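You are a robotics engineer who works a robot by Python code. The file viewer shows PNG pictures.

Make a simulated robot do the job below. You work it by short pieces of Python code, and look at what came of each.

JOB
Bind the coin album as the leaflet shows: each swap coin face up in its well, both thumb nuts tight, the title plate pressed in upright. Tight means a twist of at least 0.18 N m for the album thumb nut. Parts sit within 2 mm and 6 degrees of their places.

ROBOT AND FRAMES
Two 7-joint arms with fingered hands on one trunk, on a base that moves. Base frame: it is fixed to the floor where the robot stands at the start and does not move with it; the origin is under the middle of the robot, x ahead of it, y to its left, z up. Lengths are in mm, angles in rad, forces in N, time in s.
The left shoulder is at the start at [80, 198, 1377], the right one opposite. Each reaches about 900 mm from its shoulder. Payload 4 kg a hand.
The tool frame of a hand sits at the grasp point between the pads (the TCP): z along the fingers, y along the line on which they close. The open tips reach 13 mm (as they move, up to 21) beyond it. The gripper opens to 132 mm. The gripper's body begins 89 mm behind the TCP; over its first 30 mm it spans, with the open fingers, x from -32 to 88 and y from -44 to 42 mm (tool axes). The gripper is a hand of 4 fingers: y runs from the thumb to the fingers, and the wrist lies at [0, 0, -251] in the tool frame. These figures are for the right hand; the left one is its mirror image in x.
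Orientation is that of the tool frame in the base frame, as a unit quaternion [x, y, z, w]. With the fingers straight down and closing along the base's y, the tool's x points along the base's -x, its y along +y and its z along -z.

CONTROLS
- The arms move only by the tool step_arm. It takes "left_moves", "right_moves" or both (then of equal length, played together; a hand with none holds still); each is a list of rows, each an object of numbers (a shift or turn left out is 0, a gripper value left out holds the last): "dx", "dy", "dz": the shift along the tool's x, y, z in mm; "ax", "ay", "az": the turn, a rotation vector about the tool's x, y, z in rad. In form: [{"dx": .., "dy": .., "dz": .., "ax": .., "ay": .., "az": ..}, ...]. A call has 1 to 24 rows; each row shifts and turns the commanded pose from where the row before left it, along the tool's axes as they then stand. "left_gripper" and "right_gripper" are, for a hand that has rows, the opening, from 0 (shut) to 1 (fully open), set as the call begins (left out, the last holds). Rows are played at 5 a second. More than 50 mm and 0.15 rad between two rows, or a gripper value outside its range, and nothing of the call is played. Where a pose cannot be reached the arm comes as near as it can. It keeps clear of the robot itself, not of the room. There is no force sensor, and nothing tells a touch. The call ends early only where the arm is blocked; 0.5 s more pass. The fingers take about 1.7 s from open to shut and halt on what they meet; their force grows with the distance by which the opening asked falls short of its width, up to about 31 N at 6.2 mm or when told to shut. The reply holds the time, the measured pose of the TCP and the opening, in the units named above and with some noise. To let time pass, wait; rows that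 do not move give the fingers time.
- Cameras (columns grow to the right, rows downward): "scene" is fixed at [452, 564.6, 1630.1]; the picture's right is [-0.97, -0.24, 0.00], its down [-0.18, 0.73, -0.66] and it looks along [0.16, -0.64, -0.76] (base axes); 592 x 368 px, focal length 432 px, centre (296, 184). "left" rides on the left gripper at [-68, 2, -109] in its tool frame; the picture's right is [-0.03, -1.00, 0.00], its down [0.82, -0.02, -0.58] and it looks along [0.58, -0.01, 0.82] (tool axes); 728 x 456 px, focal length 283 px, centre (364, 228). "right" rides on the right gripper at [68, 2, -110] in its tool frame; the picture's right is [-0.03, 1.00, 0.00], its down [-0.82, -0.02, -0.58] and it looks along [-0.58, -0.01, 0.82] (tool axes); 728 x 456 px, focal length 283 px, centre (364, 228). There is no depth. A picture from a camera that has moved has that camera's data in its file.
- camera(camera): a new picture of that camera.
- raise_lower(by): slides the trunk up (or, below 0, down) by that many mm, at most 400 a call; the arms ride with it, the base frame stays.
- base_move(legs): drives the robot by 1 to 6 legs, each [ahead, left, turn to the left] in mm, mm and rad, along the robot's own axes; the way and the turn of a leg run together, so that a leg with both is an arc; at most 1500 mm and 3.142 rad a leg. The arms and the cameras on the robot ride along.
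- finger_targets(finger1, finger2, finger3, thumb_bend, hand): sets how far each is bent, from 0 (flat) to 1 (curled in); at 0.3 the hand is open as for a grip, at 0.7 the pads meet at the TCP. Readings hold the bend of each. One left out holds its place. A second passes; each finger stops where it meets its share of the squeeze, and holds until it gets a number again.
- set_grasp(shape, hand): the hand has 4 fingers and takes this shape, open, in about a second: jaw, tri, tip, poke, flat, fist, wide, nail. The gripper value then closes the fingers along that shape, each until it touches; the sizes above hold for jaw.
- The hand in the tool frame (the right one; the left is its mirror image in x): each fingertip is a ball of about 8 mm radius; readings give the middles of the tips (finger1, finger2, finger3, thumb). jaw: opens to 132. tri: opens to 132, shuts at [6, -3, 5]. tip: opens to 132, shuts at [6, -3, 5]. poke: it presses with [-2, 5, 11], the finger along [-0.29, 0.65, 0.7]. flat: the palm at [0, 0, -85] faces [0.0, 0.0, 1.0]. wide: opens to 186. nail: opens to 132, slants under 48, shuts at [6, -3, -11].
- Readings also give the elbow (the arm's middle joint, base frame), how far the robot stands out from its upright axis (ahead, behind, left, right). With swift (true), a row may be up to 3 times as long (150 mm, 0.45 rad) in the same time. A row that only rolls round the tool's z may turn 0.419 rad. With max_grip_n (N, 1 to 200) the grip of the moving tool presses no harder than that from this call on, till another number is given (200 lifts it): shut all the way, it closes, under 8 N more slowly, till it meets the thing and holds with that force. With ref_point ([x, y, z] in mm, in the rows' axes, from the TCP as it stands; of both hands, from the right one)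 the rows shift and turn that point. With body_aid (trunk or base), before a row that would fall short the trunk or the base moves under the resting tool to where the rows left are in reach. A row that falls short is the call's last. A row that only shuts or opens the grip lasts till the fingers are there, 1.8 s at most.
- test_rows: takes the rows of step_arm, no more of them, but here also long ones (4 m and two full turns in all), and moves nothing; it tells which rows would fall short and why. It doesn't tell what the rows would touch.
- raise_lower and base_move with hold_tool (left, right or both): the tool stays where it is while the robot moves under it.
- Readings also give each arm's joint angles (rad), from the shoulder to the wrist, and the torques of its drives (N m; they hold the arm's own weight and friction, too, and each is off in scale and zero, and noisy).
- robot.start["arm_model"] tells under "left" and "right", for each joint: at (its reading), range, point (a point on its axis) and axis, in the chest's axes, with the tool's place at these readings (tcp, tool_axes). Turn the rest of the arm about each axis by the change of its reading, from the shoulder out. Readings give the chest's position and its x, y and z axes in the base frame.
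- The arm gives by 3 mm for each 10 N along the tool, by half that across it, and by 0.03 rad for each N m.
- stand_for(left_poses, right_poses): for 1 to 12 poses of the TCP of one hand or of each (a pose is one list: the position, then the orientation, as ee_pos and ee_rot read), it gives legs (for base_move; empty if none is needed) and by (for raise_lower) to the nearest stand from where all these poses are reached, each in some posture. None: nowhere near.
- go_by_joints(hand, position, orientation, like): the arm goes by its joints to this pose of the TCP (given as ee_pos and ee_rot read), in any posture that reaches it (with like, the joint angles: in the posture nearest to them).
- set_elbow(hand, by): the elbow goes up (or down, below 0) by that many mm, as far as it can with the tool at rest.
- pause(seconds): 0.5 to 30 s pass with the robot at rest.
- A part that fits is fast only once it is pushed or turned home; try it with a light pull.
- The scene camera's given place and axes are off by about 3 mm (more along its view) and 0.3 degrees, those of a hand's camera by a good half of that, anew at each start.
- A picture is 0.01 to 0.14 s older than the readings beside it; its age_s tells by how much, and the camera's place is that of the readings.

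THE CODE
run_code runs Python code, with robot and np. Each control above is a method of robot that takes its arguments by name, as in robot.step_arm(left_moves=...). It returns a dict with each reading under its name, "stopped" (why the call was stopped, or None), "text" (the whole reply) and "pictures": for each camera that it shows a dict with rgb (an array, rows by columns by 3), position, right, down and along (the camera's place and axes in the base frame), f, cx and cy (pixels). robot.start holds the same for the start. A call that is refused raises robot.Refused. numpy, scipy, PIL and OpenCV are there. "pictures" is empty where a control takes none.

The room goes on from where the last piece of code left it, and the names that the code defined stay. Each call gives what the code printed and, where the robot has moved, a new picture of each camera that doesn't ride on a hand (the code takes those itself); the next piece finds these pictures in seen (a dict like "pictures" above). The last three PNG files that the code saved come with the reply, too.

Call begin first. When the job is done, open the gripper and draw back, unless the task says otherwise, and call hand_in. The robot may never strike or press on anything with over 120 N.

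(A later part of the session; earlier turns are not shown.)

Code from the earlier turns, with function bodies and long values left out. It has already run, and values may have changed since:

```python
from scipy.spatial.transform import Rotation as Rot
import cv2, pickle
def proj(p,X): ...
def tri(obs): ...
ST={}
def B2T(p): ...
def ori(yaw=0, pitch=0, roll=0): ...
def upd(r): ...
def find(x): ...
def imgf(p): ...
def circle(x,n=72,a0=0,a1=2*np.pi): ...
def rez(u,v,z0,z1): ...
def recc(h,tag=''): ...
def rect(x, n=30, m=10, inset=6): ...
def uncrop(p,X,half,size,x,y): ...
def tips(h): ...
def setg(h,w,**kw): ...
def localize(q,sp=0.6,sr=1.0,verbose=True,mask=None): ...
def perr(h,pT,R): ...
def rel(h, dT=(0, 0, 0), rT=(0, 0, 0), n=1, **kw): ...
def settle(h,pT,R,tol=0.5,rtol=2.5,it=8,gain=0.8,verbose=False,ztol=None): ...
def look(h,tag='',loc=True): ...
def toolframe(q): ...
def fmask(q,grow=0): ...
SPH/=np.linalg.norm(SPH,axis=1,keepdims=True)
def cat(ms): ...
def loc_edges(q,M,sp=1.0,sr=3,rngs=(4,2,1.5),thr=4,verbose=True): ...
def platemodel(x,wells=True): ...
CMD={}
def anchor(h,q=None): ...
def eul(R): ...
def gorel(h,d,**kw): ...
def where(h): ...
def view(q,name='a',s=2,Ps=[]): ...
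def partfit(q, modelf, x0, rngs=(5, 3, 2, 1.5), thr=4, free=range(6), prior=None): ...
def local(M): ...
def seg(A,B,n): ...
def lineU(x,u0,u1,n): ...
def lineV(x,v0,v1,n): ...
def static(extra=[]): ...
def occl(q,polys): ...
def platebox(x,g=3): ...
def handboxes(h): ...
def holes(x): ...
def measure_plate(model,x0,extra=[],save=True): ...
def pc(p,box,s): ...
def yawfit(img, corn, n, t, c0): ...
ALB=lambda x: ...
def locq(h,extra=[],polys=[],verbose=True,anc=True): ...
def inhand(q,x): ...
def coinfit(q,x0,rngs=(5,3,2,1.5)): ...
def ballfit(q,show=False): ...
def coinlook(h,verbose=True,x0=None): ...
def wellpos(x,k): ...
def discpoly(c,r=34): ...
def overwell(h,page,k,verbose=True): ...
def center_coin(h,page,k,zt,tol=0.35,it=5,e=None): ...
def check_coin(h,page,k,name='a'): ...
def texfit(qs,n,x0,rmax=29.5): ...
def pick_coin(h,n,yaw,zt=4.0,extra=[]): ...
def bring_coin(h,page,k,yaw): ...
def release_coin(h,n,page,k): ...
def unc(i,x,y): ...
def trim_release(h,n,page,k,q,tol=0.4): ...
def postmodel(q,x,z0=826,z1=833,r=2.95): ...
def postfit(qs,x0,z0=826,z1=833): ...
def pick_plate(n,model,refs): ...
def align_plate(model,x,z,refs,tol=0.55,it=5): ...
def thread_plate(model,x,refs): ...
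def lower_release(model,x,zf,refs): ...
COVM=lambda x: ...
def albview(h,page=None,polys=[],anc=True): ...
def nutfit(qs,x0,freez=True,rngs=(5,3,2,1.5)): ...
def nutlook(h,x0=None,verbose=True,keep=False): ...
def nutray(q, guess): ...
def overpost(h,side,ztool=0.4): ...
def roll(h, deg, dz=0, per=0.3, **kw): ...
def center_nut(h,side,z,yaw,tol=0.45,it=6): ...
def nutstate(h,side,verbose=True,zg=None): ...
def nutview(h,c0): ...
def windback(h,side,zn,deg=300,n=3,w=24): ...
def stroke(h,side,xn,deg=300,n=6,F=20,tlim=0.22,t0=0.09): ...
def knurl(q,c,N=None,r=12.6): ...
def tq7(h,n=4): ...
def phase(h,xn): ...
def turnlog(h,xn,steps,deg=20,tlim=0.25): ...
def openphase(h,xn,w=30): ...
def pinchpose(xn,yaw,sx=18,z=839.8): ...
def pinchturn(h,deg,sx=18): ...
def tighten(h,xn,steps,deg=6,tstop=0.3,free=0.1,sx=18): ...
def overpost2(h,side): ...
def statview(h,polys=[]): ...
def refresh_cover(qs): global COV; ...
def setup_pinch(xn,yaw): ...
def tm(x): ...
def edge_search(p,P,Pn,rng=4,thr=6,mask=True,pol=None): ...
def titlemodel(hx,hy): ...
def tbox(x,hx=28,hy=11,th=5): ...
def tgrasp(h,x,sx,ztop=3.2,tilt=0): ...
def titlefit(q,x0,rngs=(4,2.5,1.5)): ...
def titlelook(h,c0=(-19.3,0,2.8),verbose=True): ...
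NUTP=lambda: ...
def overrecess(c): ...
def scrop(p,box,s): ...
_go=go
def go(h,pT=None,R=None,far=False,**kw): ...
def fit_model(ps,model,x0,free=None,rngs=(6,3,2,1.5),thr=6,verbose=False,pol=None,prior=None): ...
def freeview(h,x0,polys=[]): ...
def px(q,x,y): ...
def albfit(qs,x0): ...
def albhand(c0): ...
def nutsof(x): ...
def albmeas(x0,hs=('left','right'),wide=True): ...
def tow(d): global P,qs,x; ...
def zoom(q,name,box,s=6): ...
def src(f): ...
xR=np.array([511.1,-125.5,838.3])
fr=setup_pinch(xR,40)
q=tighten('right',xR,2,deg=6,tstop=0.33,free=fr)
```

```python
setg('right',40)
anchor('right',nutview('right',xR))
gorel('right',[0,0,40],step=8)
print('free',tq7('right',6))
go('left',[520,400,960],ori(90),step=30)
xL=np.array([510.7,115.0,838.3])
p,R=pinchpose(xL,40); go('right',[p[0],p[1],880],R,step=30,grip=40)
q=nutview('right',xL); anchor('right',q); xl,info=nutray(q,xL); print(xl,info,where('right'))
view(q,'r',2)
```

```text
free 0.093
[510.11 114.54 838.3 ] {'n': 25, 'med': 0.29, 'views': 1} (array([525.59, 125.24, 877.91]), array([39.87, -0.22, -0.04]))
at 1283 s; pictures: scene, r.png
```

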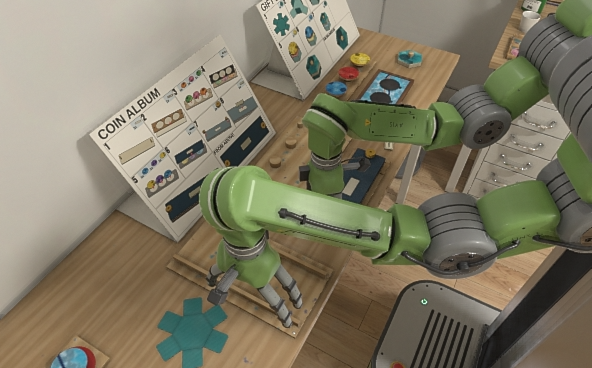

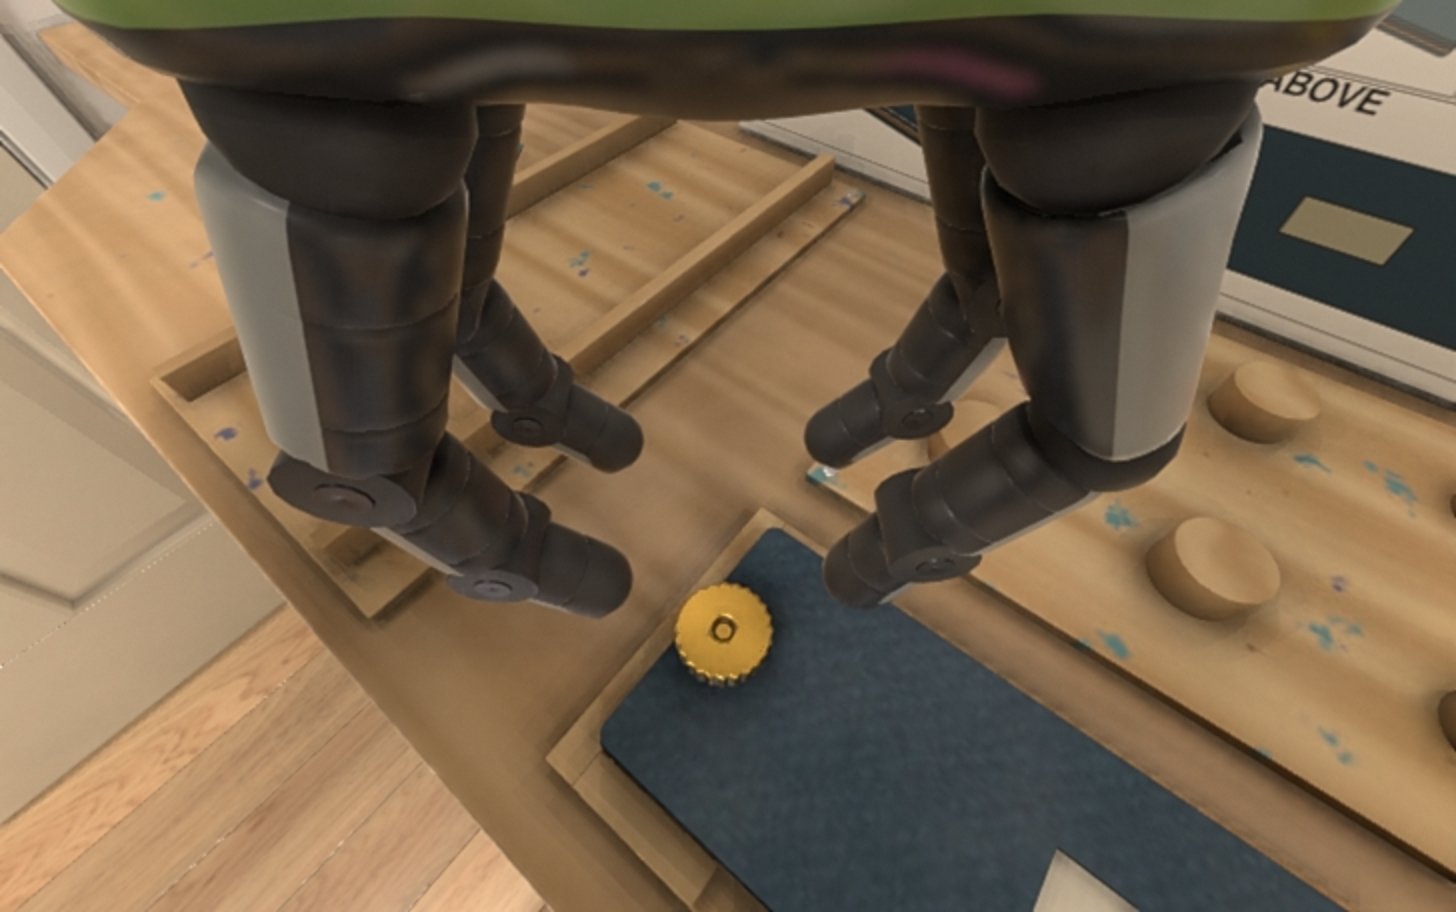

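```python
xL=np.array([510.2,114.6,838.3])
fr=setup_pinch(xL,40)
upd(robot.pause(seconds=1.0))
q=tighten('right',xL,3,deg=4,tstop=0.3,free=fr)
q=tighten('right',xL,3,deg=4,tstop=0.3,free=fr)
view(q,'r',2)
```

```text
[17.87 -1.28  2.7 ] (array([523.55, 127.18, 840.97]), array([39.9 , -0.2 ,  0.06]))
[18.34 -0.59  1.92] (array([524.1 , 126.77, 840.19]), array([39.91, -0.2 ,  0.06]))
free 0.098
[[17.3, 19.3, 5.2], [-18.2, 12.9, 4.6], [-17.7, -8.4, 5.3], [17.9, -20.5, 4.8]] 19.5 0.122
go right [524.87 125.78 840.18] [35.91 -0.2   0.06] read err [-0.2   0.13 -0.08] [-6.36 -6.02  8.42] w 14.5
0 hand 3.5 nut 0.2 amp 0.18 tq 0.12 0.152 nut in hand [17.35 -0.51  1.7 ] nut at [0.07 0.21] [ 16.4   5.6  -3.6 -18. ]
go right [525.57 124.73 840.18] [31.91 -0.2   0.06] read err [ 0.31 -0.98  1.62] [ -4.04 -11.33  11.16] w 14.5
1 hand 7.3 nut 2.1 amp 0.18 tq 0.21 0.242 nut in hand [16.82 -0.58  2.97] nut at [ 0.98 -0.13] [ 16.4   5.6  -3.6 -18. ]
go right [526.2  123.65 840.18] [27.91 -0.2   0.06] read err [ 0.03 -1.15 -0.28] [ -4.31 -11.22  14.5 ] w 14.5
2 hand 10.9 nut 4.7 amp 0.24 tq 0.26 0.262 nut in hand [17.47 -0.7   1.75] nut at [0.73 0.17] [ 16.4   5.6  -3.6 -18.6]
go right [526.75 122.52 840.17] [23.91 -0.2   0.06] read err [ 0.32 -0.82 -0.47] [-4.05 -6.66  9.88] w 14.5
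0 hand 4.4 nut 3.4 amp 0.23 tq 0.28 0.255 nut in hand [17.52 -0.56  2.42] nut at [ 0.99 -0.09] [ 16.4   5.6  -3.6 -18.6]
go right [527.22 121.35 840.17] [19.91 -0.2   0.06] read err [ 0.03 -1.06  0.53] [-6.06 -7.15 11.59] w 14.5
1 hand 8.2 nut 7.4 amp 0.21 tq 0.26 0.289 nut in hand [17.24 -0.59  2.98] nut at [ 1.1  -0.24] [ 16.4   5.6  -3.6 -18.6]
go right [527.61 120.15 840.17] [15.91 -0.2   0.06] read err [-0.33  0.77  0.13] [-4.26 -6.43 11.37] w 14.5
2 hand 12.3 nut 11.1 amp 0.21 tq 0.26 0.275 nut in hand [17.31 -0.5   2.66] nut at [ 0.93 -0.27] [ 16.4   5.6  -3.6 -18.6]
at 1313 s; pictures: scene, r.png
```

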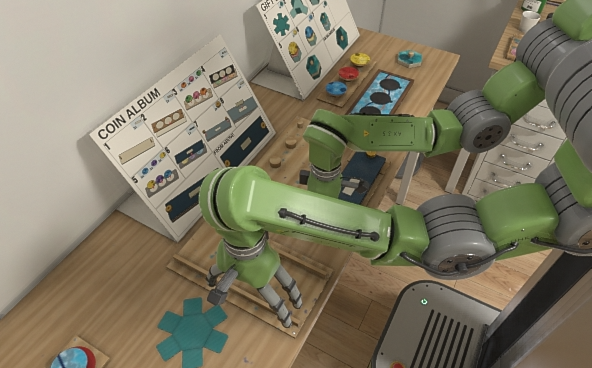

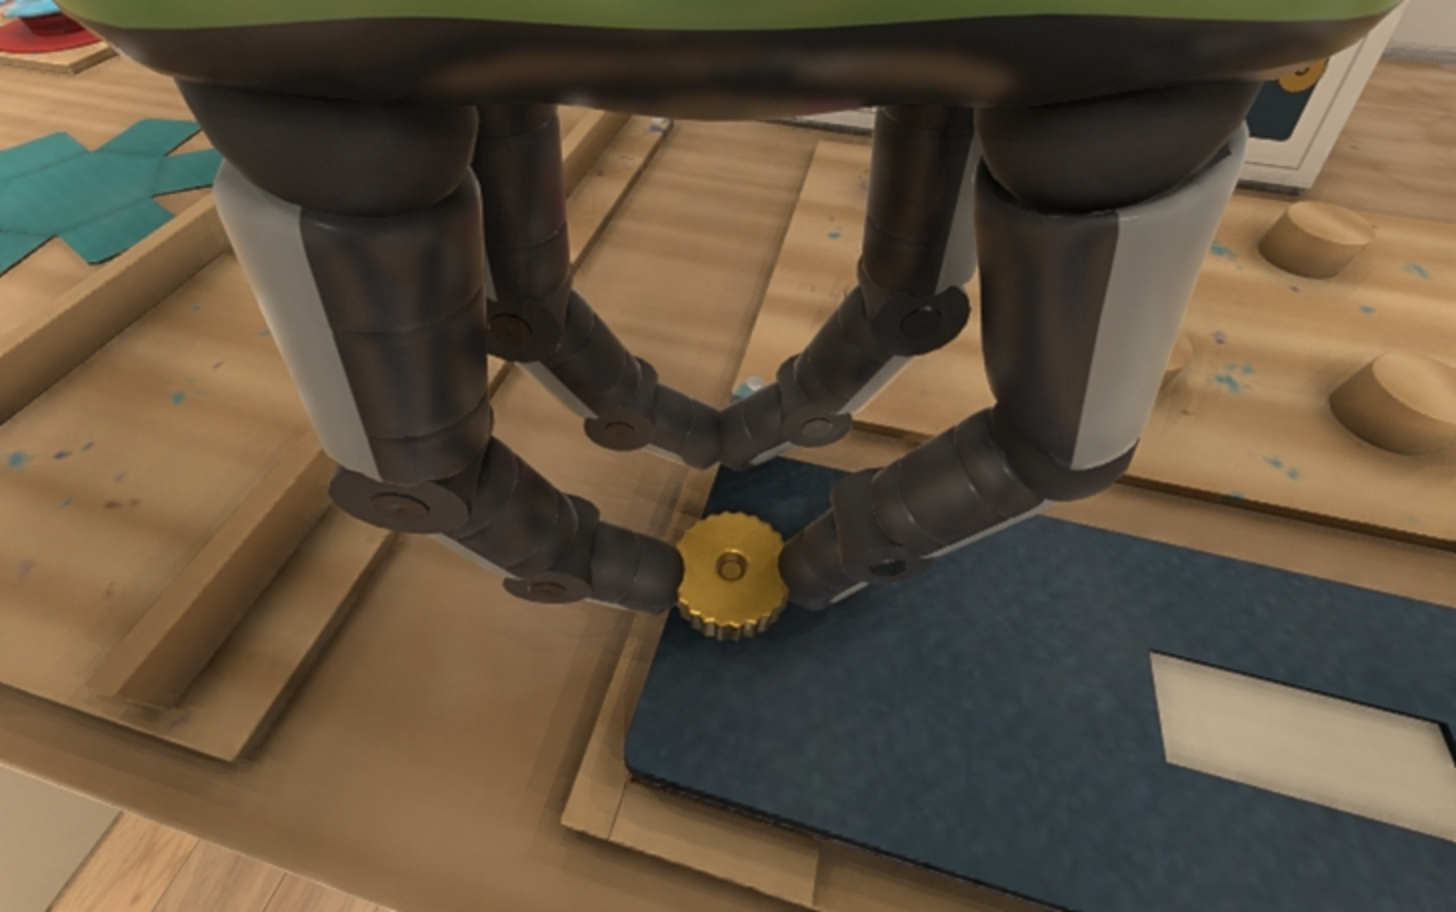

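```python
q=tighten('right',xL,3,deg=6,tstop=0.33,free=fr)
print(tq7('right',14)-fr)
setg('right',40)
anchor('right',nutview('right',xL))
gorel('right',[0,0,45],step=8)
print('free',tq7('right',6))
```

```text
go right [528.03 118.32 840.16] [ 9.91 -0.2   0.06] read err [ 0.38  0.01 -1.66] [-4.84 -4.31 18.05] w 14.6
0 hand 5.5 nut 5.2 amp 0.21 tq 0.28 0.315 nut in hand [17.73 -0.58  1.69] nut at [ 0.62 -0.34] [ 16.4   5.6  -3.6 -18.6]
go right [528.25 116.45 840.16] [ 3.91 -0.2   0.06] read err [-0.64 -0.93 -0.46] [ -1.24 -13.63  14.58] w 14.6
1 hand 11.8 nut 12.9 amp 0.21 tq 0.28 0.272 nut in hand [18.12 -0.45  1.94] nut at [-1.83 -0.2 ] [ 16.4   5.6  -3.6 -17.8]
go right [528.28 114.56 840.16] [-2.09 -0.2   0.06] read err [-0.67 -0.91  0.34] [-4.23 -9.85 10.4 ] w 14.6
2 hand 18.0 nut 17.4 amp 0.23 tq 0.35 0.355 nut in hand [17.95 -0.64  1.81] nut at [0.49 0.04] [ 16.4   5.6  -3.6 -17.8]
0.33999999999999997
free 0.097
at 1337 s; pictures: scene
```

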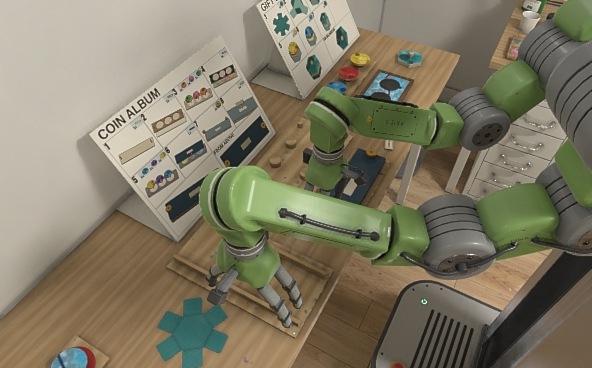

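```python
go('right',[500,-200,885],ori(0),step=30,grip=100)
qa=statview('right',[])
view(qa,'a',2)
go('right',[492,-205,875],ori(80),step=20)
qb=statview('right',[])
view(qb,'b',2)
print(where('right'))
```

```text
go right [ 500. -200.  885.] [ 0. -0. -0.] read err [ 0.45  2.14 -3.4 ] [ 3.05 -7.66  0.21] w 97.8
(array([ 491.05, -205.92,  876.  ]), array([79.93, -0.32,  0.09]))
at 1343 s; pictures: scene, a.png, b.png
```

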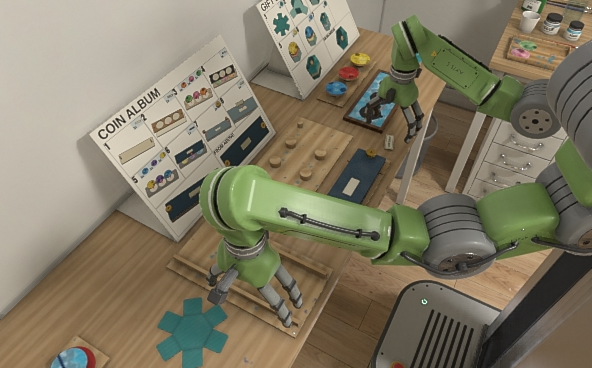

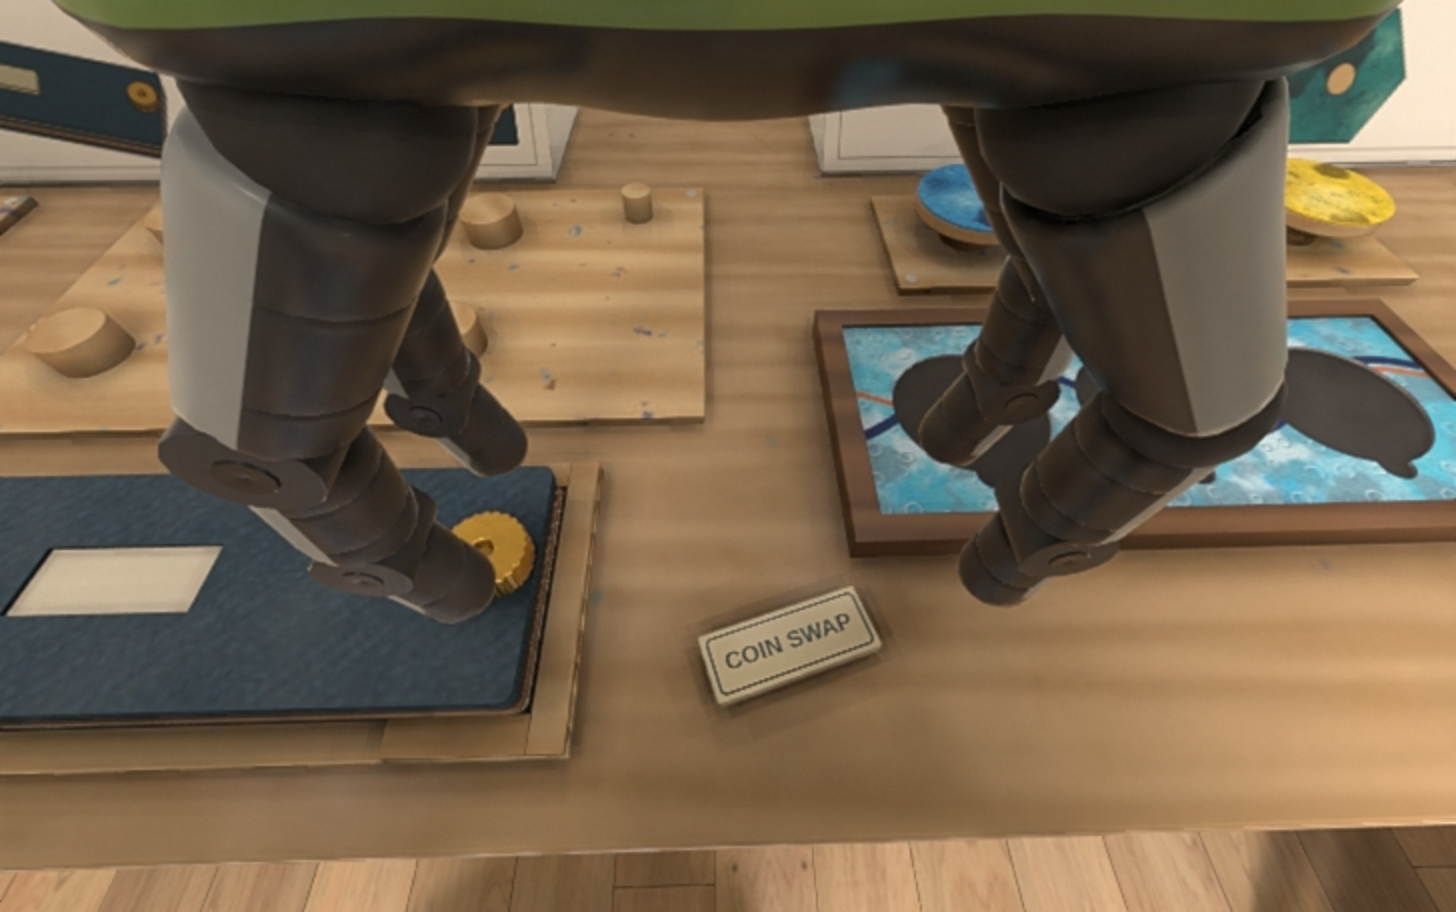

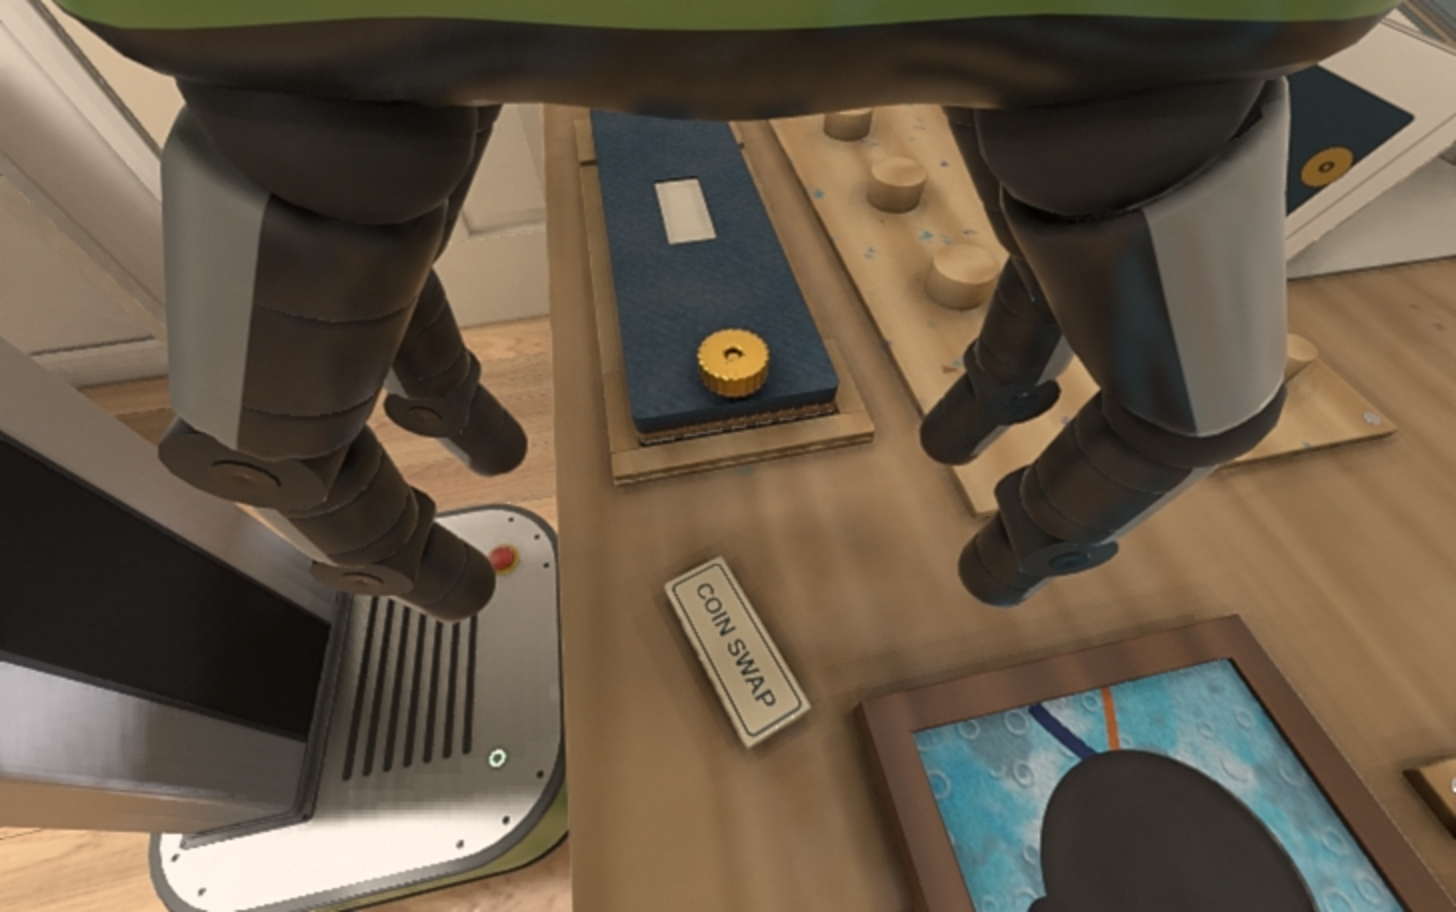

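```python
X,res=tri([px(qa,789,644),px(qb,736,648)]); print(B2T(X),res)
c=B2T(X)
xt,info,P=titlefit([qa,qb],np.r_[c[:2],805.2,0,0,-70],rngs=(5,3,2,1.5)); print(xt,info)
Xf,res=tri([px(qa,853,540),px(qb,862,702)]); print('frame corner',B2T(Xf),res)
view(qb,'b',2,[P])
upd(robot.set_grasp(shape='nail',hand='right'))
for w in (60,46,40,32,22,10):
    setg('right',w); print(w,ST['right_gripper_width'],tips('right').tolist())
setg('right',32)
view(recc('right'),'a',2)
```

```text
[ 490.81 -218.7   800.81] [array([-0., -0.]), array([-0.,  0.])]
[ 489.93 -218.53  806.48   -0.13    0.38  -72.71] {'n': 118, 'med': 0.05, 'views': 2}
frame corner [ 522.97 -243.69  810.84] [array([-0.5, -0.8]), array([-0.7,  0.9])]
60 58.5 [[17.9, 35.2, -2.9], [-17.6, 35.5, -3.1], [-18.2, -35.2, -2.6], [17.9, -36.3, -2.2]]
46 43.4 [[17.3, 30.4, -10.7], [-17.3, 29.2, -11.7], [-17.9, -30.4, -11.2], [18.4, -31.3, -11.4]]
40 39.6 [[18.0, 27.4, -12.3], [-17.8, 26.7, -11.5], [-18.6, -27.4, -12.3], [17.4, -26.1, -11.1]]
32 27.7 [[17.7, 20.3, -11.7], [-18.0, 19.8, -11.8], [-18.6, -20.0, -11.9], [17.5, -21.9, -10.8]]
22 19.2 [[17.1, 16.5, -10.4], [-17.8, 16.3, -11.2], [-17.9, -16.9, -11.2], [17.9, -19.1, -11.0]]
10 9.7 [[18.1, 13.5, -10.9], [-18.1, 13.2, -11.0], [-18.2, -13.2, -10.7], [18.1, -12.7, -10.5]]
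at 1353 s; pictures: scene, b.png, a.png
```

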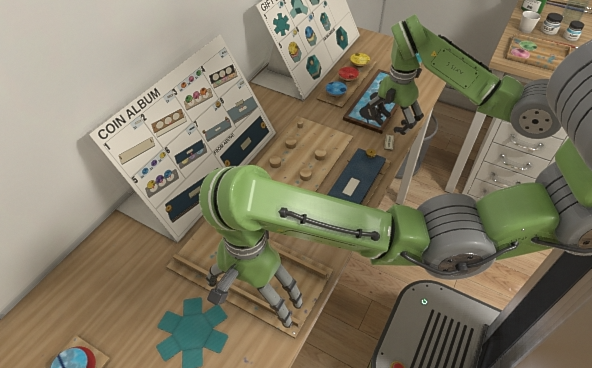

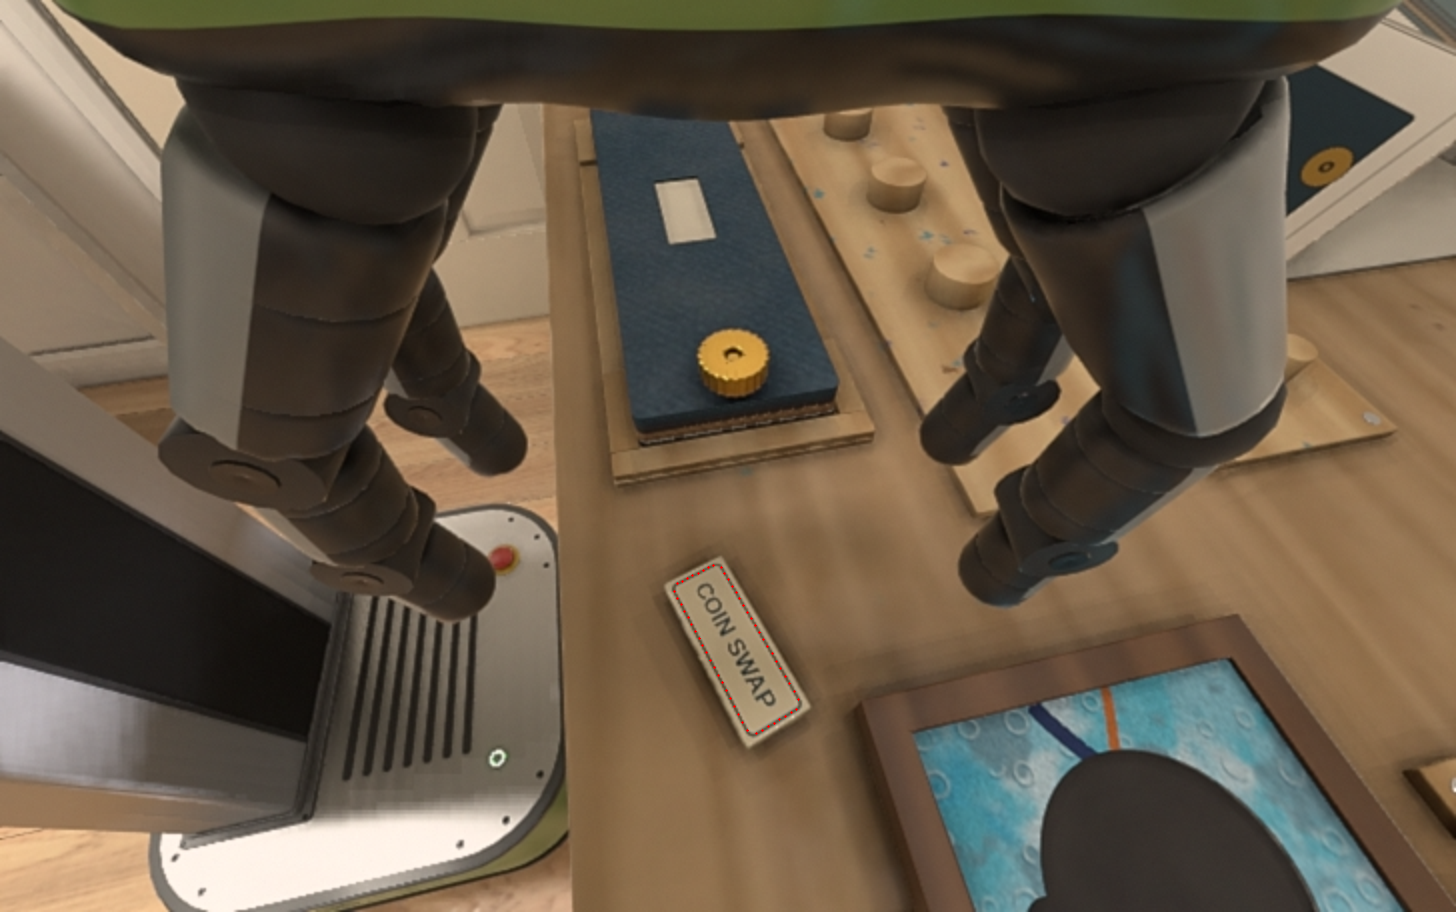

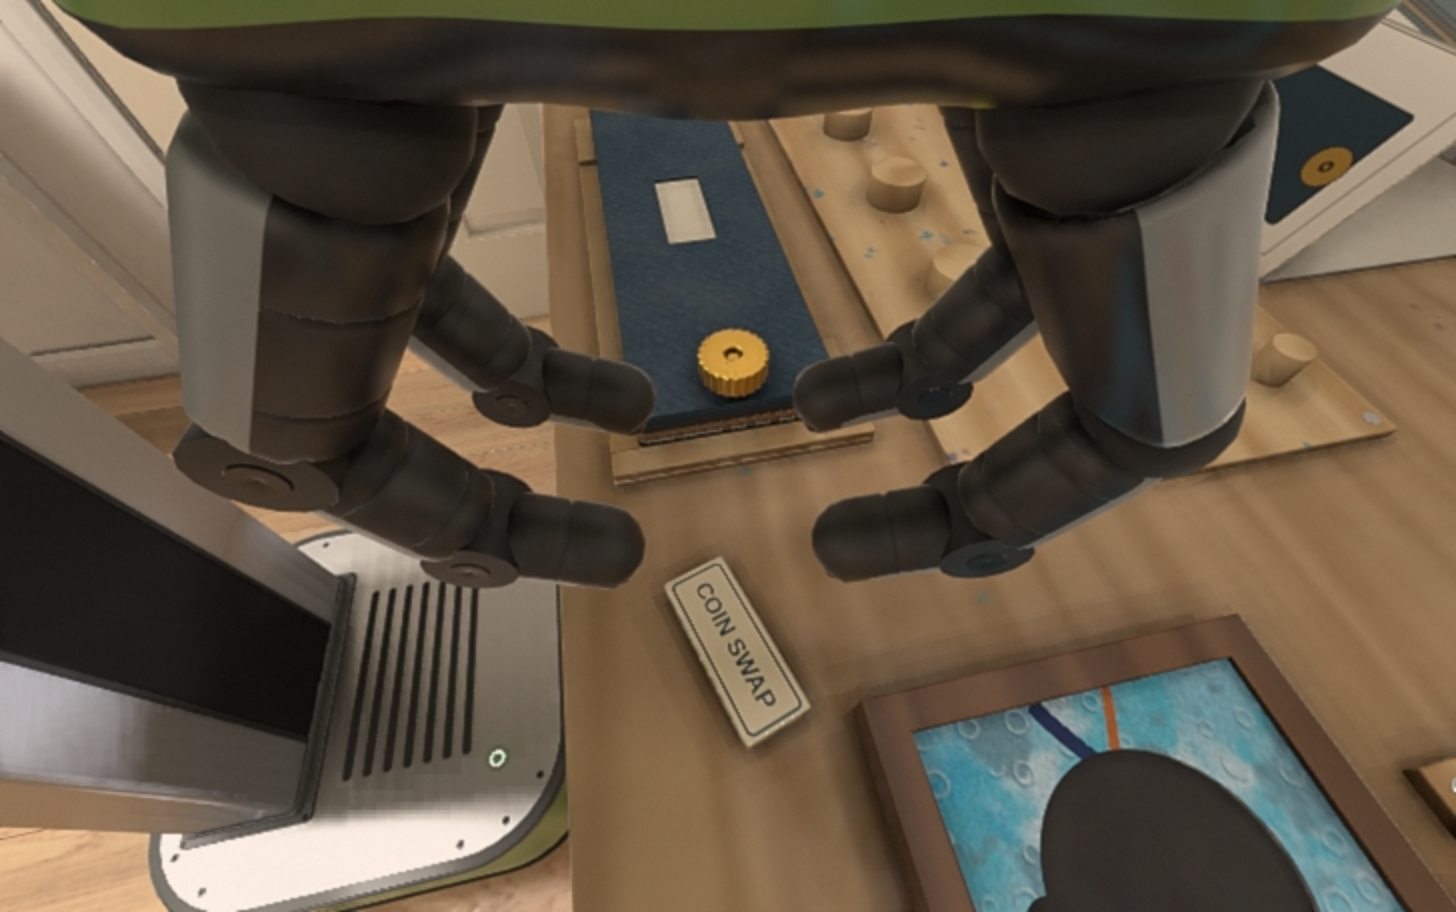

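```python
def nmask(q,grow=0):
    pt,Rt=toolframe(q);m=np.full((456,728),255,np.uint8);m[375:]=0
    for T in np.array(q['raw']['st'][q['h']+'_fingertips']):
        s=np.sign(T[1]);y=abs(T[1])
        J2=np.array([T[0],s*(y+27),-15]);J1=np.array([T[0],s*(y+52),-48]);J0=np.array([T[0],s*30,-95])
        for A,B,ra,rb in ((T,J2,9,11),(J2,J1,12.5,15),(J1,J0,16,17)):
            for t in np.linspace(0,1,8):
                C=A+(B-A)*t;r_=ra+(rb-ra)*t+grow
                W=(SPH*r_+C)@Rt.T+pt
                if ((W-q['position'])@q['along']).min()<3: continue
                cv2.fillConvexPoly(m,cv2.convexHull(np.clip(proj(q,W),-3000,3000).astype(np.int32)),0)
    return m
def tsee(xg,h='right',grow=0):
    # title pose (world guess xg) -> pose in hand
    q=recc(h);q['mask']=nmask(q,grow)
    best=None
    for d in ([0,0],[1.5,0],[-1.5,0],[0,1.5],[0,-1.5]):
        try: xf,info,P=titlefit(q,np.array(xg)+[d[0],d[1],0,0,0,0],rngs=(5,3,2,1.5))
        except AssertionError: continue
        s=info['n']/(0.1+info['med'])
        if best is None or s>best[0]: best=(s,xf,info,P)
    _,xf,info,P=best
    c,R=inhand(q,xf);a=np.degrees(Rot.from_matrix(R@np.diag([1,-1,-1.0])).as_rotvec())
    print('title',xf,'in hand',c,'rot',a,info,'tips y',tips(h)[:,1],'z',tips(h)[:,2])
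    return q,xf,c,a,P
XT=xt.copy()
go('right',[XT[0],XT[1],862],ori(XT[5]+180),step=10,grip=34)
go('right',[XT[0],XT[1],825],ori(XT[5]+180),step=10)
q,xf,c,a,P=tsee(XT)
im=q['rgb'].copy(); qq=dict(q); qq['rgb']=np.where(q['mask'][...,None]>0,im,(im*0.6+np.array([0,60,0])).astype(np.uint8))
view(qq,'a',2,[P]); print(where('right'))
```

```text
title [ 490.43 -218.37  806.55   -0.34    0.03  -72.76] in hand [-0.47  0.08 18.78] rot [-0.27 -0.01 -0.08] {'n': 62, 'med': 0.04, 'views': 1} tips y [ 26.3  24.  -25.6 -24.3] z [ -9.2 -11.3  -9.6 -10.9]
(array([ 489.93, -218.53,  825.  ]), array([107.29,  -0.  ,  -0.  ]))
at 1356 s; pictures: scene, a.png
```

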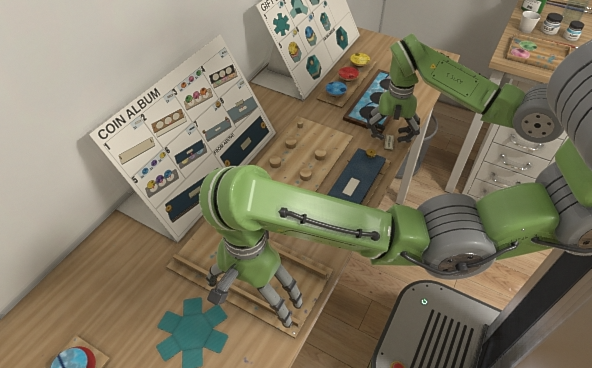

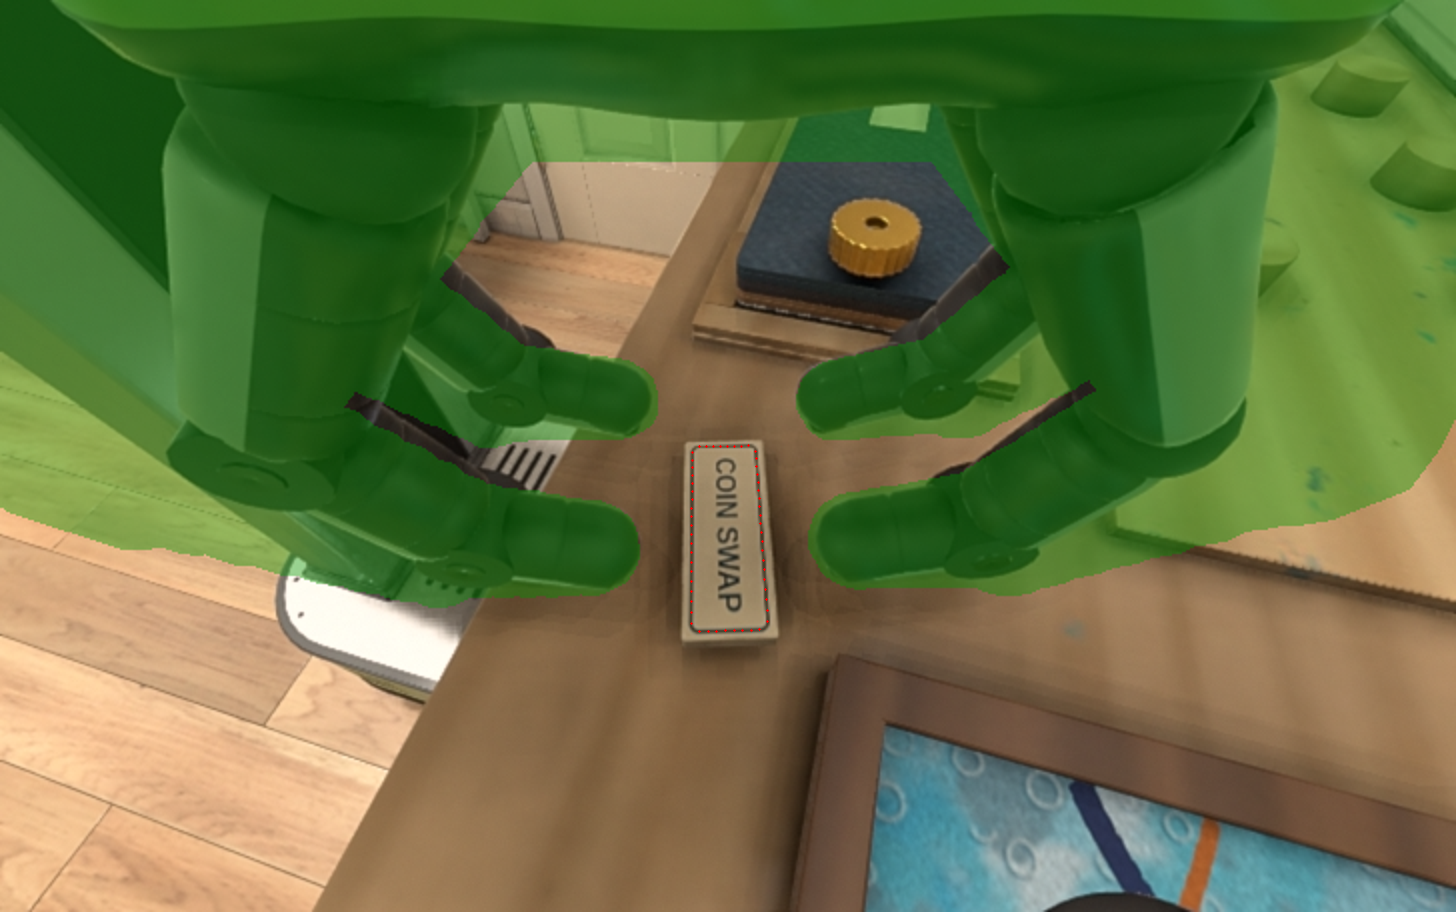

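```python
def low(d,step=3):
    p=B2T(CMD['right'][0])+np.array(d,float)
    assert np.linalg.norm(d)<=25 and np.hypot(*d[:2])<3 and p[2]>793 and abs(p[0]-490)<5 and abs(p[1]+218.5)<5,(p,d)
    return _go('right',p,CMD['right'][1],step=step)
low([0,0,-14],5); q,xf,c,a,P=tsee(XT)
low([0,0,-(c[2]+2.0)],3); q,xf,c,a,P=tsee(XT); print(where('right')[0],np.round(ST['right_joint torques'],1))
for k in range(4):
    low([0,0,-1.0]); q,xf,c,a,P=tsee(XT); print(where('right')[0],np.round(ST['right_joint torques'],1))
view(q,'a',2,[P])
```

```text
title [ 490.04 -220.11  807.36    0.1    -0.16  -72.89] in hand [ 0.07 -0.56  3.99] rot [0.17 0.2  0.06] {'n': 62, 'med': 0.04, 'views': 1} tips y [ 26.3  24.  -25.6 -24.3] z [ -9.2 -11.3  -9.6 -10.9]
title [ 491.38 -218.87  806.86    0.05   -0.02  -72.8 ] in hand [ 0.82  0.1  -2.34] rot [ 0.12  0.12 -0.  ] {'n': 62, 'med': 0.03, 'views': 1} tips y [ 26.3  24.  -25.6 -24.3] z [ -9.2 -11.3  -9.6 -10.9]
[ 489.93 -218.53  805.01] [ 0.   6.1  9.2  6.9 -0.1  0.   0.1]
title [ 491.41 -218.93  806.92   -0.05   -0.01  -72.8 ] in hand [ 0.67  0.09 -2.8 ] rot [ 0.02  0.11 -0.  ] {'n': 62, 'med': 0.05, 'views': 1} tips y [ 26.3  24.  -25.6 -24.3] z [ -9.2 -11.3  -9.6 -10.9]
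[ 489.93 -218.53  804.01] [-0.1  6.1  9.1  7.  -0.1  0.   0.1]
title [ 490.1  -218.31  806.47   -0.19   -0.16  -72.74] in hand [ 0.41 -0.05 -3.9 ] rot [-0.18  0.13 -0.02] {'n': 62, 'med': 0.04, 'views': 1} tips y [ 26.3  24.  -25.6 -24.3] z [ -9.2 -11.3  -9.6 -10.9]
[ 489.93 -218.53  803.01] [-0.1  6.1  9.   6.8 -0.1  0.   0.1]
title [ 489.61 -219.12  806.54    0.13   -0.11  -72.76] in hand [ 0.21 -0.17 -4.88] rot [ 0.15  0.16 -0.02] {'n': 62, 'med': 0.04, 'views': 1} tips y [ 26.3  24.  -25.6 -24.3] z [ -9.2 -11.3  -9.6 -10.9]
[ 489.93 -218.53  802.01] [-0.1  6.1  9.   7.1 -0.1  0.   0.1]
title [ 490.12 -219.45  806.15   -0.15   -0.12  -72.72] in hand [ 0.21  0.64 -5.81] rot [-0.09  0.16 -0.05] {'n': 62, 'med': 0.04, 'views': 1} tips y [ 26.3  24.  -25.6 -24.3] z [ -9.2 -11.3  -9.6 -10.9]
[ 489.93 -218.53  801.01] [-0.   6.1  9.   6.9 -0.1 -0.   0.1]
at 1363 s; pictures: scene, a.png
```

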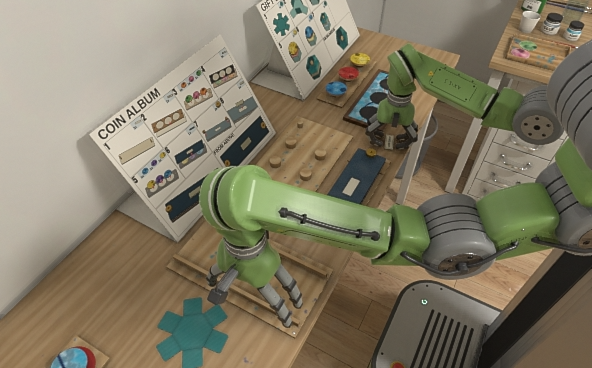

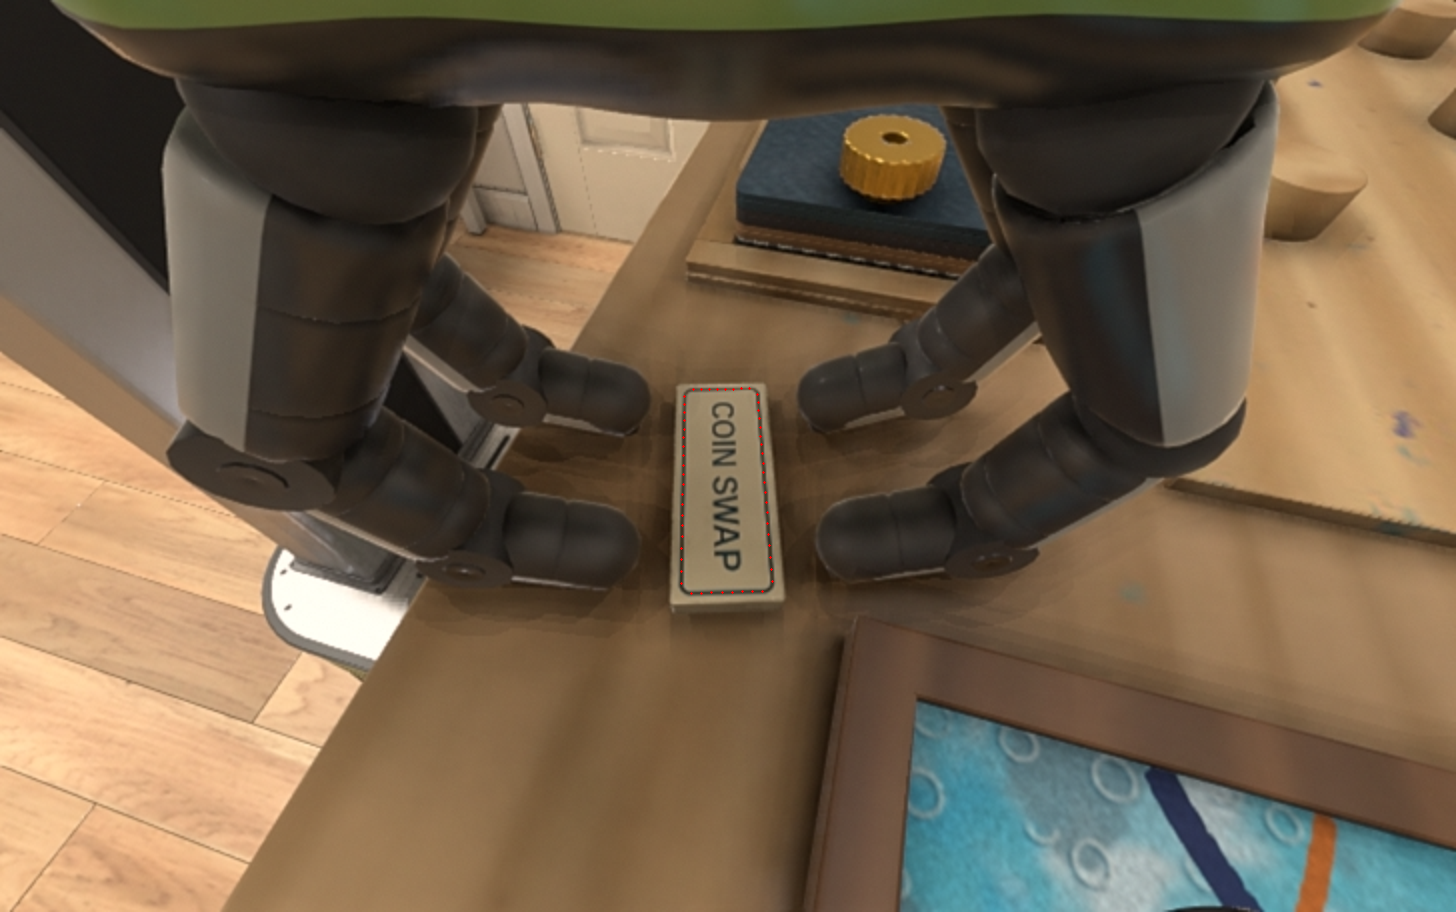

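```python
z0=c[2]
for k in range(5):
    low([0,0,-0.7]); q,xf,c,a,P=tsee(XT); print(where('right')[0],np.round(ST['right_joint torques'],1))
    lag=(c[2]-z0)+0.7*(k+1); print('lag',lag)
    if lag>0.9 or ST['right_joint torques'][3]<5.6: break
view(q,'a',2,[P])
```

```text
title [ 489.53 -219.65  805.33   -0.06   -0.11  -72.72] in hand [-0.11  0.44 -6.95] rot [-0.01  0.16 -0.01] {'n': 62, 'med': 0.05, 'views': 1} tips y [ 26.3  24.  -25.6 -24.3] z [ -9.2 -11.3  -9.6 -10.9]
[ 489.93 -218.53  800.31] [ 0.   6.1  9.   7.  -0.1  0.   0.1]
lag -0.44579835829801095
title [ 489.5  -219.65  805.27   -0.03   -0.1   -72.73] in hand [-0.22  0.37 -7.39] rot [ 0.01  0.15 -0.  ] {'n': 62, 'med': 0.04, 'views': 1} tips y [ 26.3  24.  -25.6 -24.3] z [ -9.2 -11.3  -9.6 -10.9]
[ 489.93 -218.53  799.61] [ 0.1  6.3  9.1  7.1 -0.1  0.   0.1]
lag -0.18577632844263325
title [ 489.89 -218.86  806.41   -0.     -0.06  -72.76] in hand [-0.48  0.14 -8.35] rot [ 0.11  0.11 -0.04] {'n': 62, 'med': 0.04, 'views': 1} tips y [ 26.3  24.  -25.6 -24.3] z [ -9.2 -11.3  -9.6 -10.9]
[ 489.93 -218.53  798.91] [ 0.2  6.5  8.8  7.  -0.1 -0.   0.1]
lag -0.4377517803965425
title [ 489.93 -218.9   806.42    0.     -0.07  -72.76] in hand [-0.65  0.12 -8.76] rot [ 0.1   0.12 -0.03] {'n': 62, 'med': 0.03, 'views': 1} tips y [ 26.3  24.  -25.6 -24.3] z [ -9.2 -11.3  -9.6 -10.9]
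[ 489.93 -218.53  798.21] [-0.2  6.   9.   7.1 -0.1  0.   0.1]
lag -0.15143258839799056
title [ 490.   -219.38  807.29    0.13   -0.03  -72.79] in hand [-0.33  0.02 -9.15] rot [ 0.07  0.14 -0.04] {'n': 62, 'med': 0.05, 'views': 1} tips y [ 24.9  24.  -25.4 -24.3] z [-11.  -11.3 -11.  -10.9]
[ 489.93 -218.53  797.51] [ 0.1  6.   8.8  6.8 -0.1  0.   0.1]
lag 0.16064325832616433
at 1368 s; pictures: scene, a.png
```

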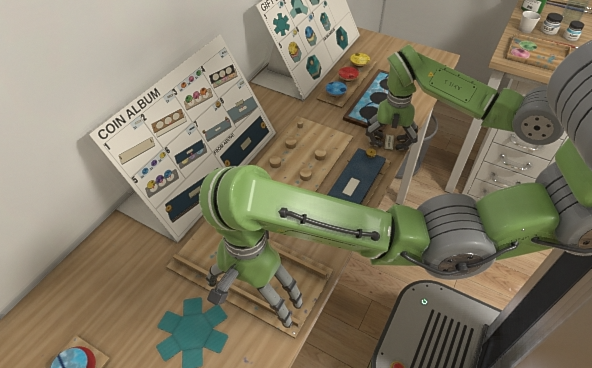

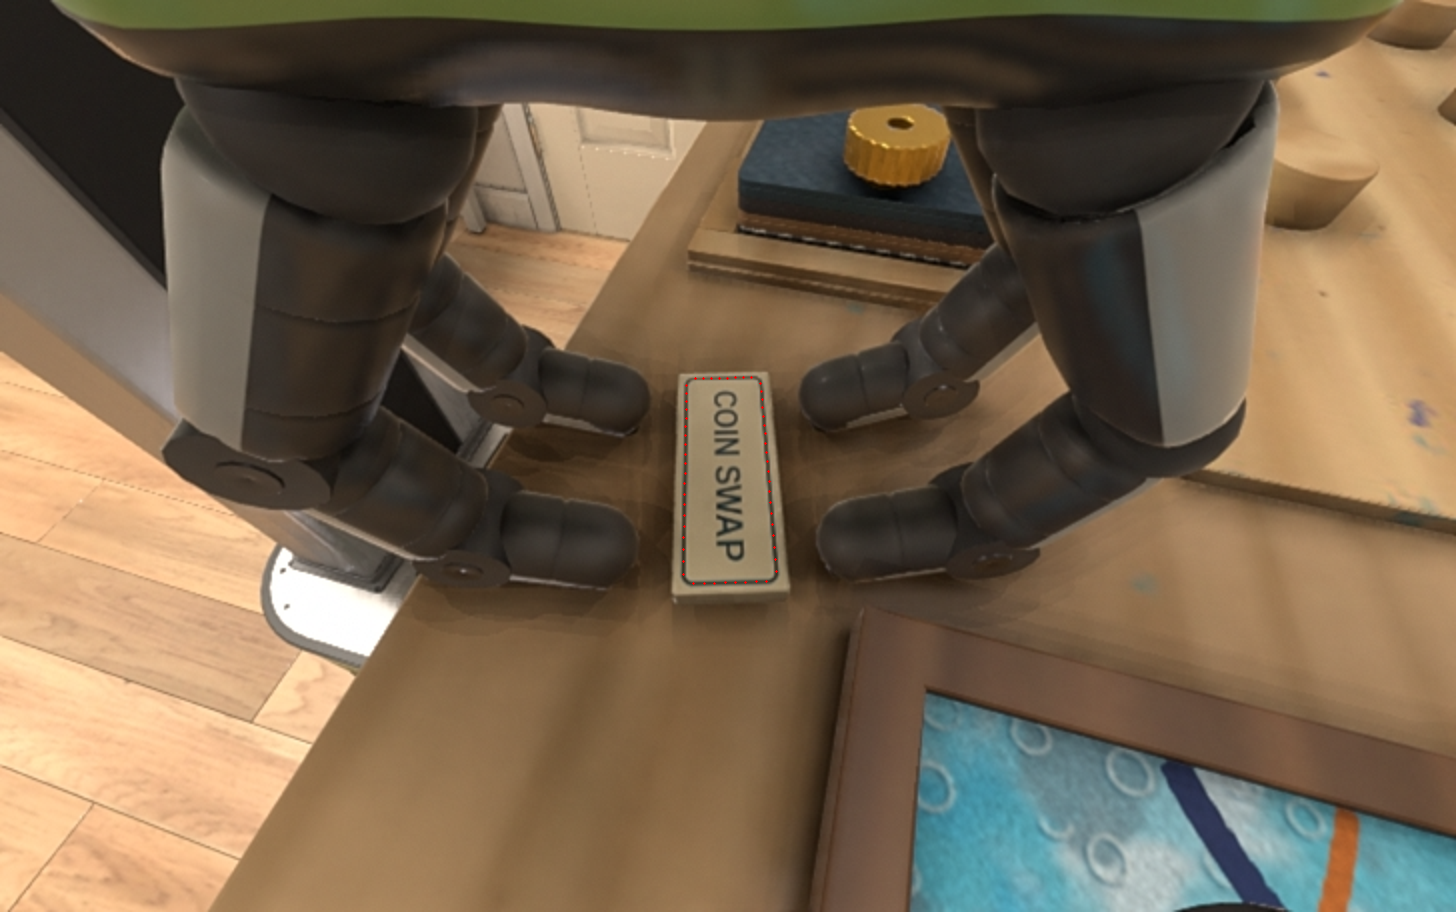

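```python
low([0,0,-0.7]); q,xf,c,a,P=tsee(XT); print(where('right')[0],np.round(ST['right_joint torques'],1))
setg('right',0,max_grip_n=5)
upd(robot.pause(seconds=1.0))
q,xf,c,a,P=tsee(XT); print(ST['right_gripper_width'],np.round(ST['right_joint torques'],1))
view(q,'a',2,[P]); zoom(q,'b',(540,320,920,640),6)
```

```text
title [ 489.95 -219.41  807.25   -0.04    0.    -72.81] in hand [-0.37  0.07 -9.44] rot [-0.15  0.08 -0.04] {'n': 62, 'med': 0.03, 'views': 1} tips y [ 24.9  24.  -25.4 -24.3] z [-11.  -11.3 -11.  -10.9]
[ 489.93 -218.53  796.81] [-0.   5.3  8.1  6.2 -0.2 -0.   0.1]
title [ 490.26 -219.74  806.89   -0.1    -0.34  -71.63] in hand [-0.36 -0.67 -9.96] rot [-0.05  0.36 -1.15] {'n': 51, 'med': 0.03, 'views': 1} tips y [ 16.1  16.3 -17.  -19. ] z [-11.9 -11.7 -11.  -12.5]
18.9 [-0.   6.   8.6  6.8 -0.1  0.   0.1]
at 1371 s; pictures: scene, a.png, b.png
```

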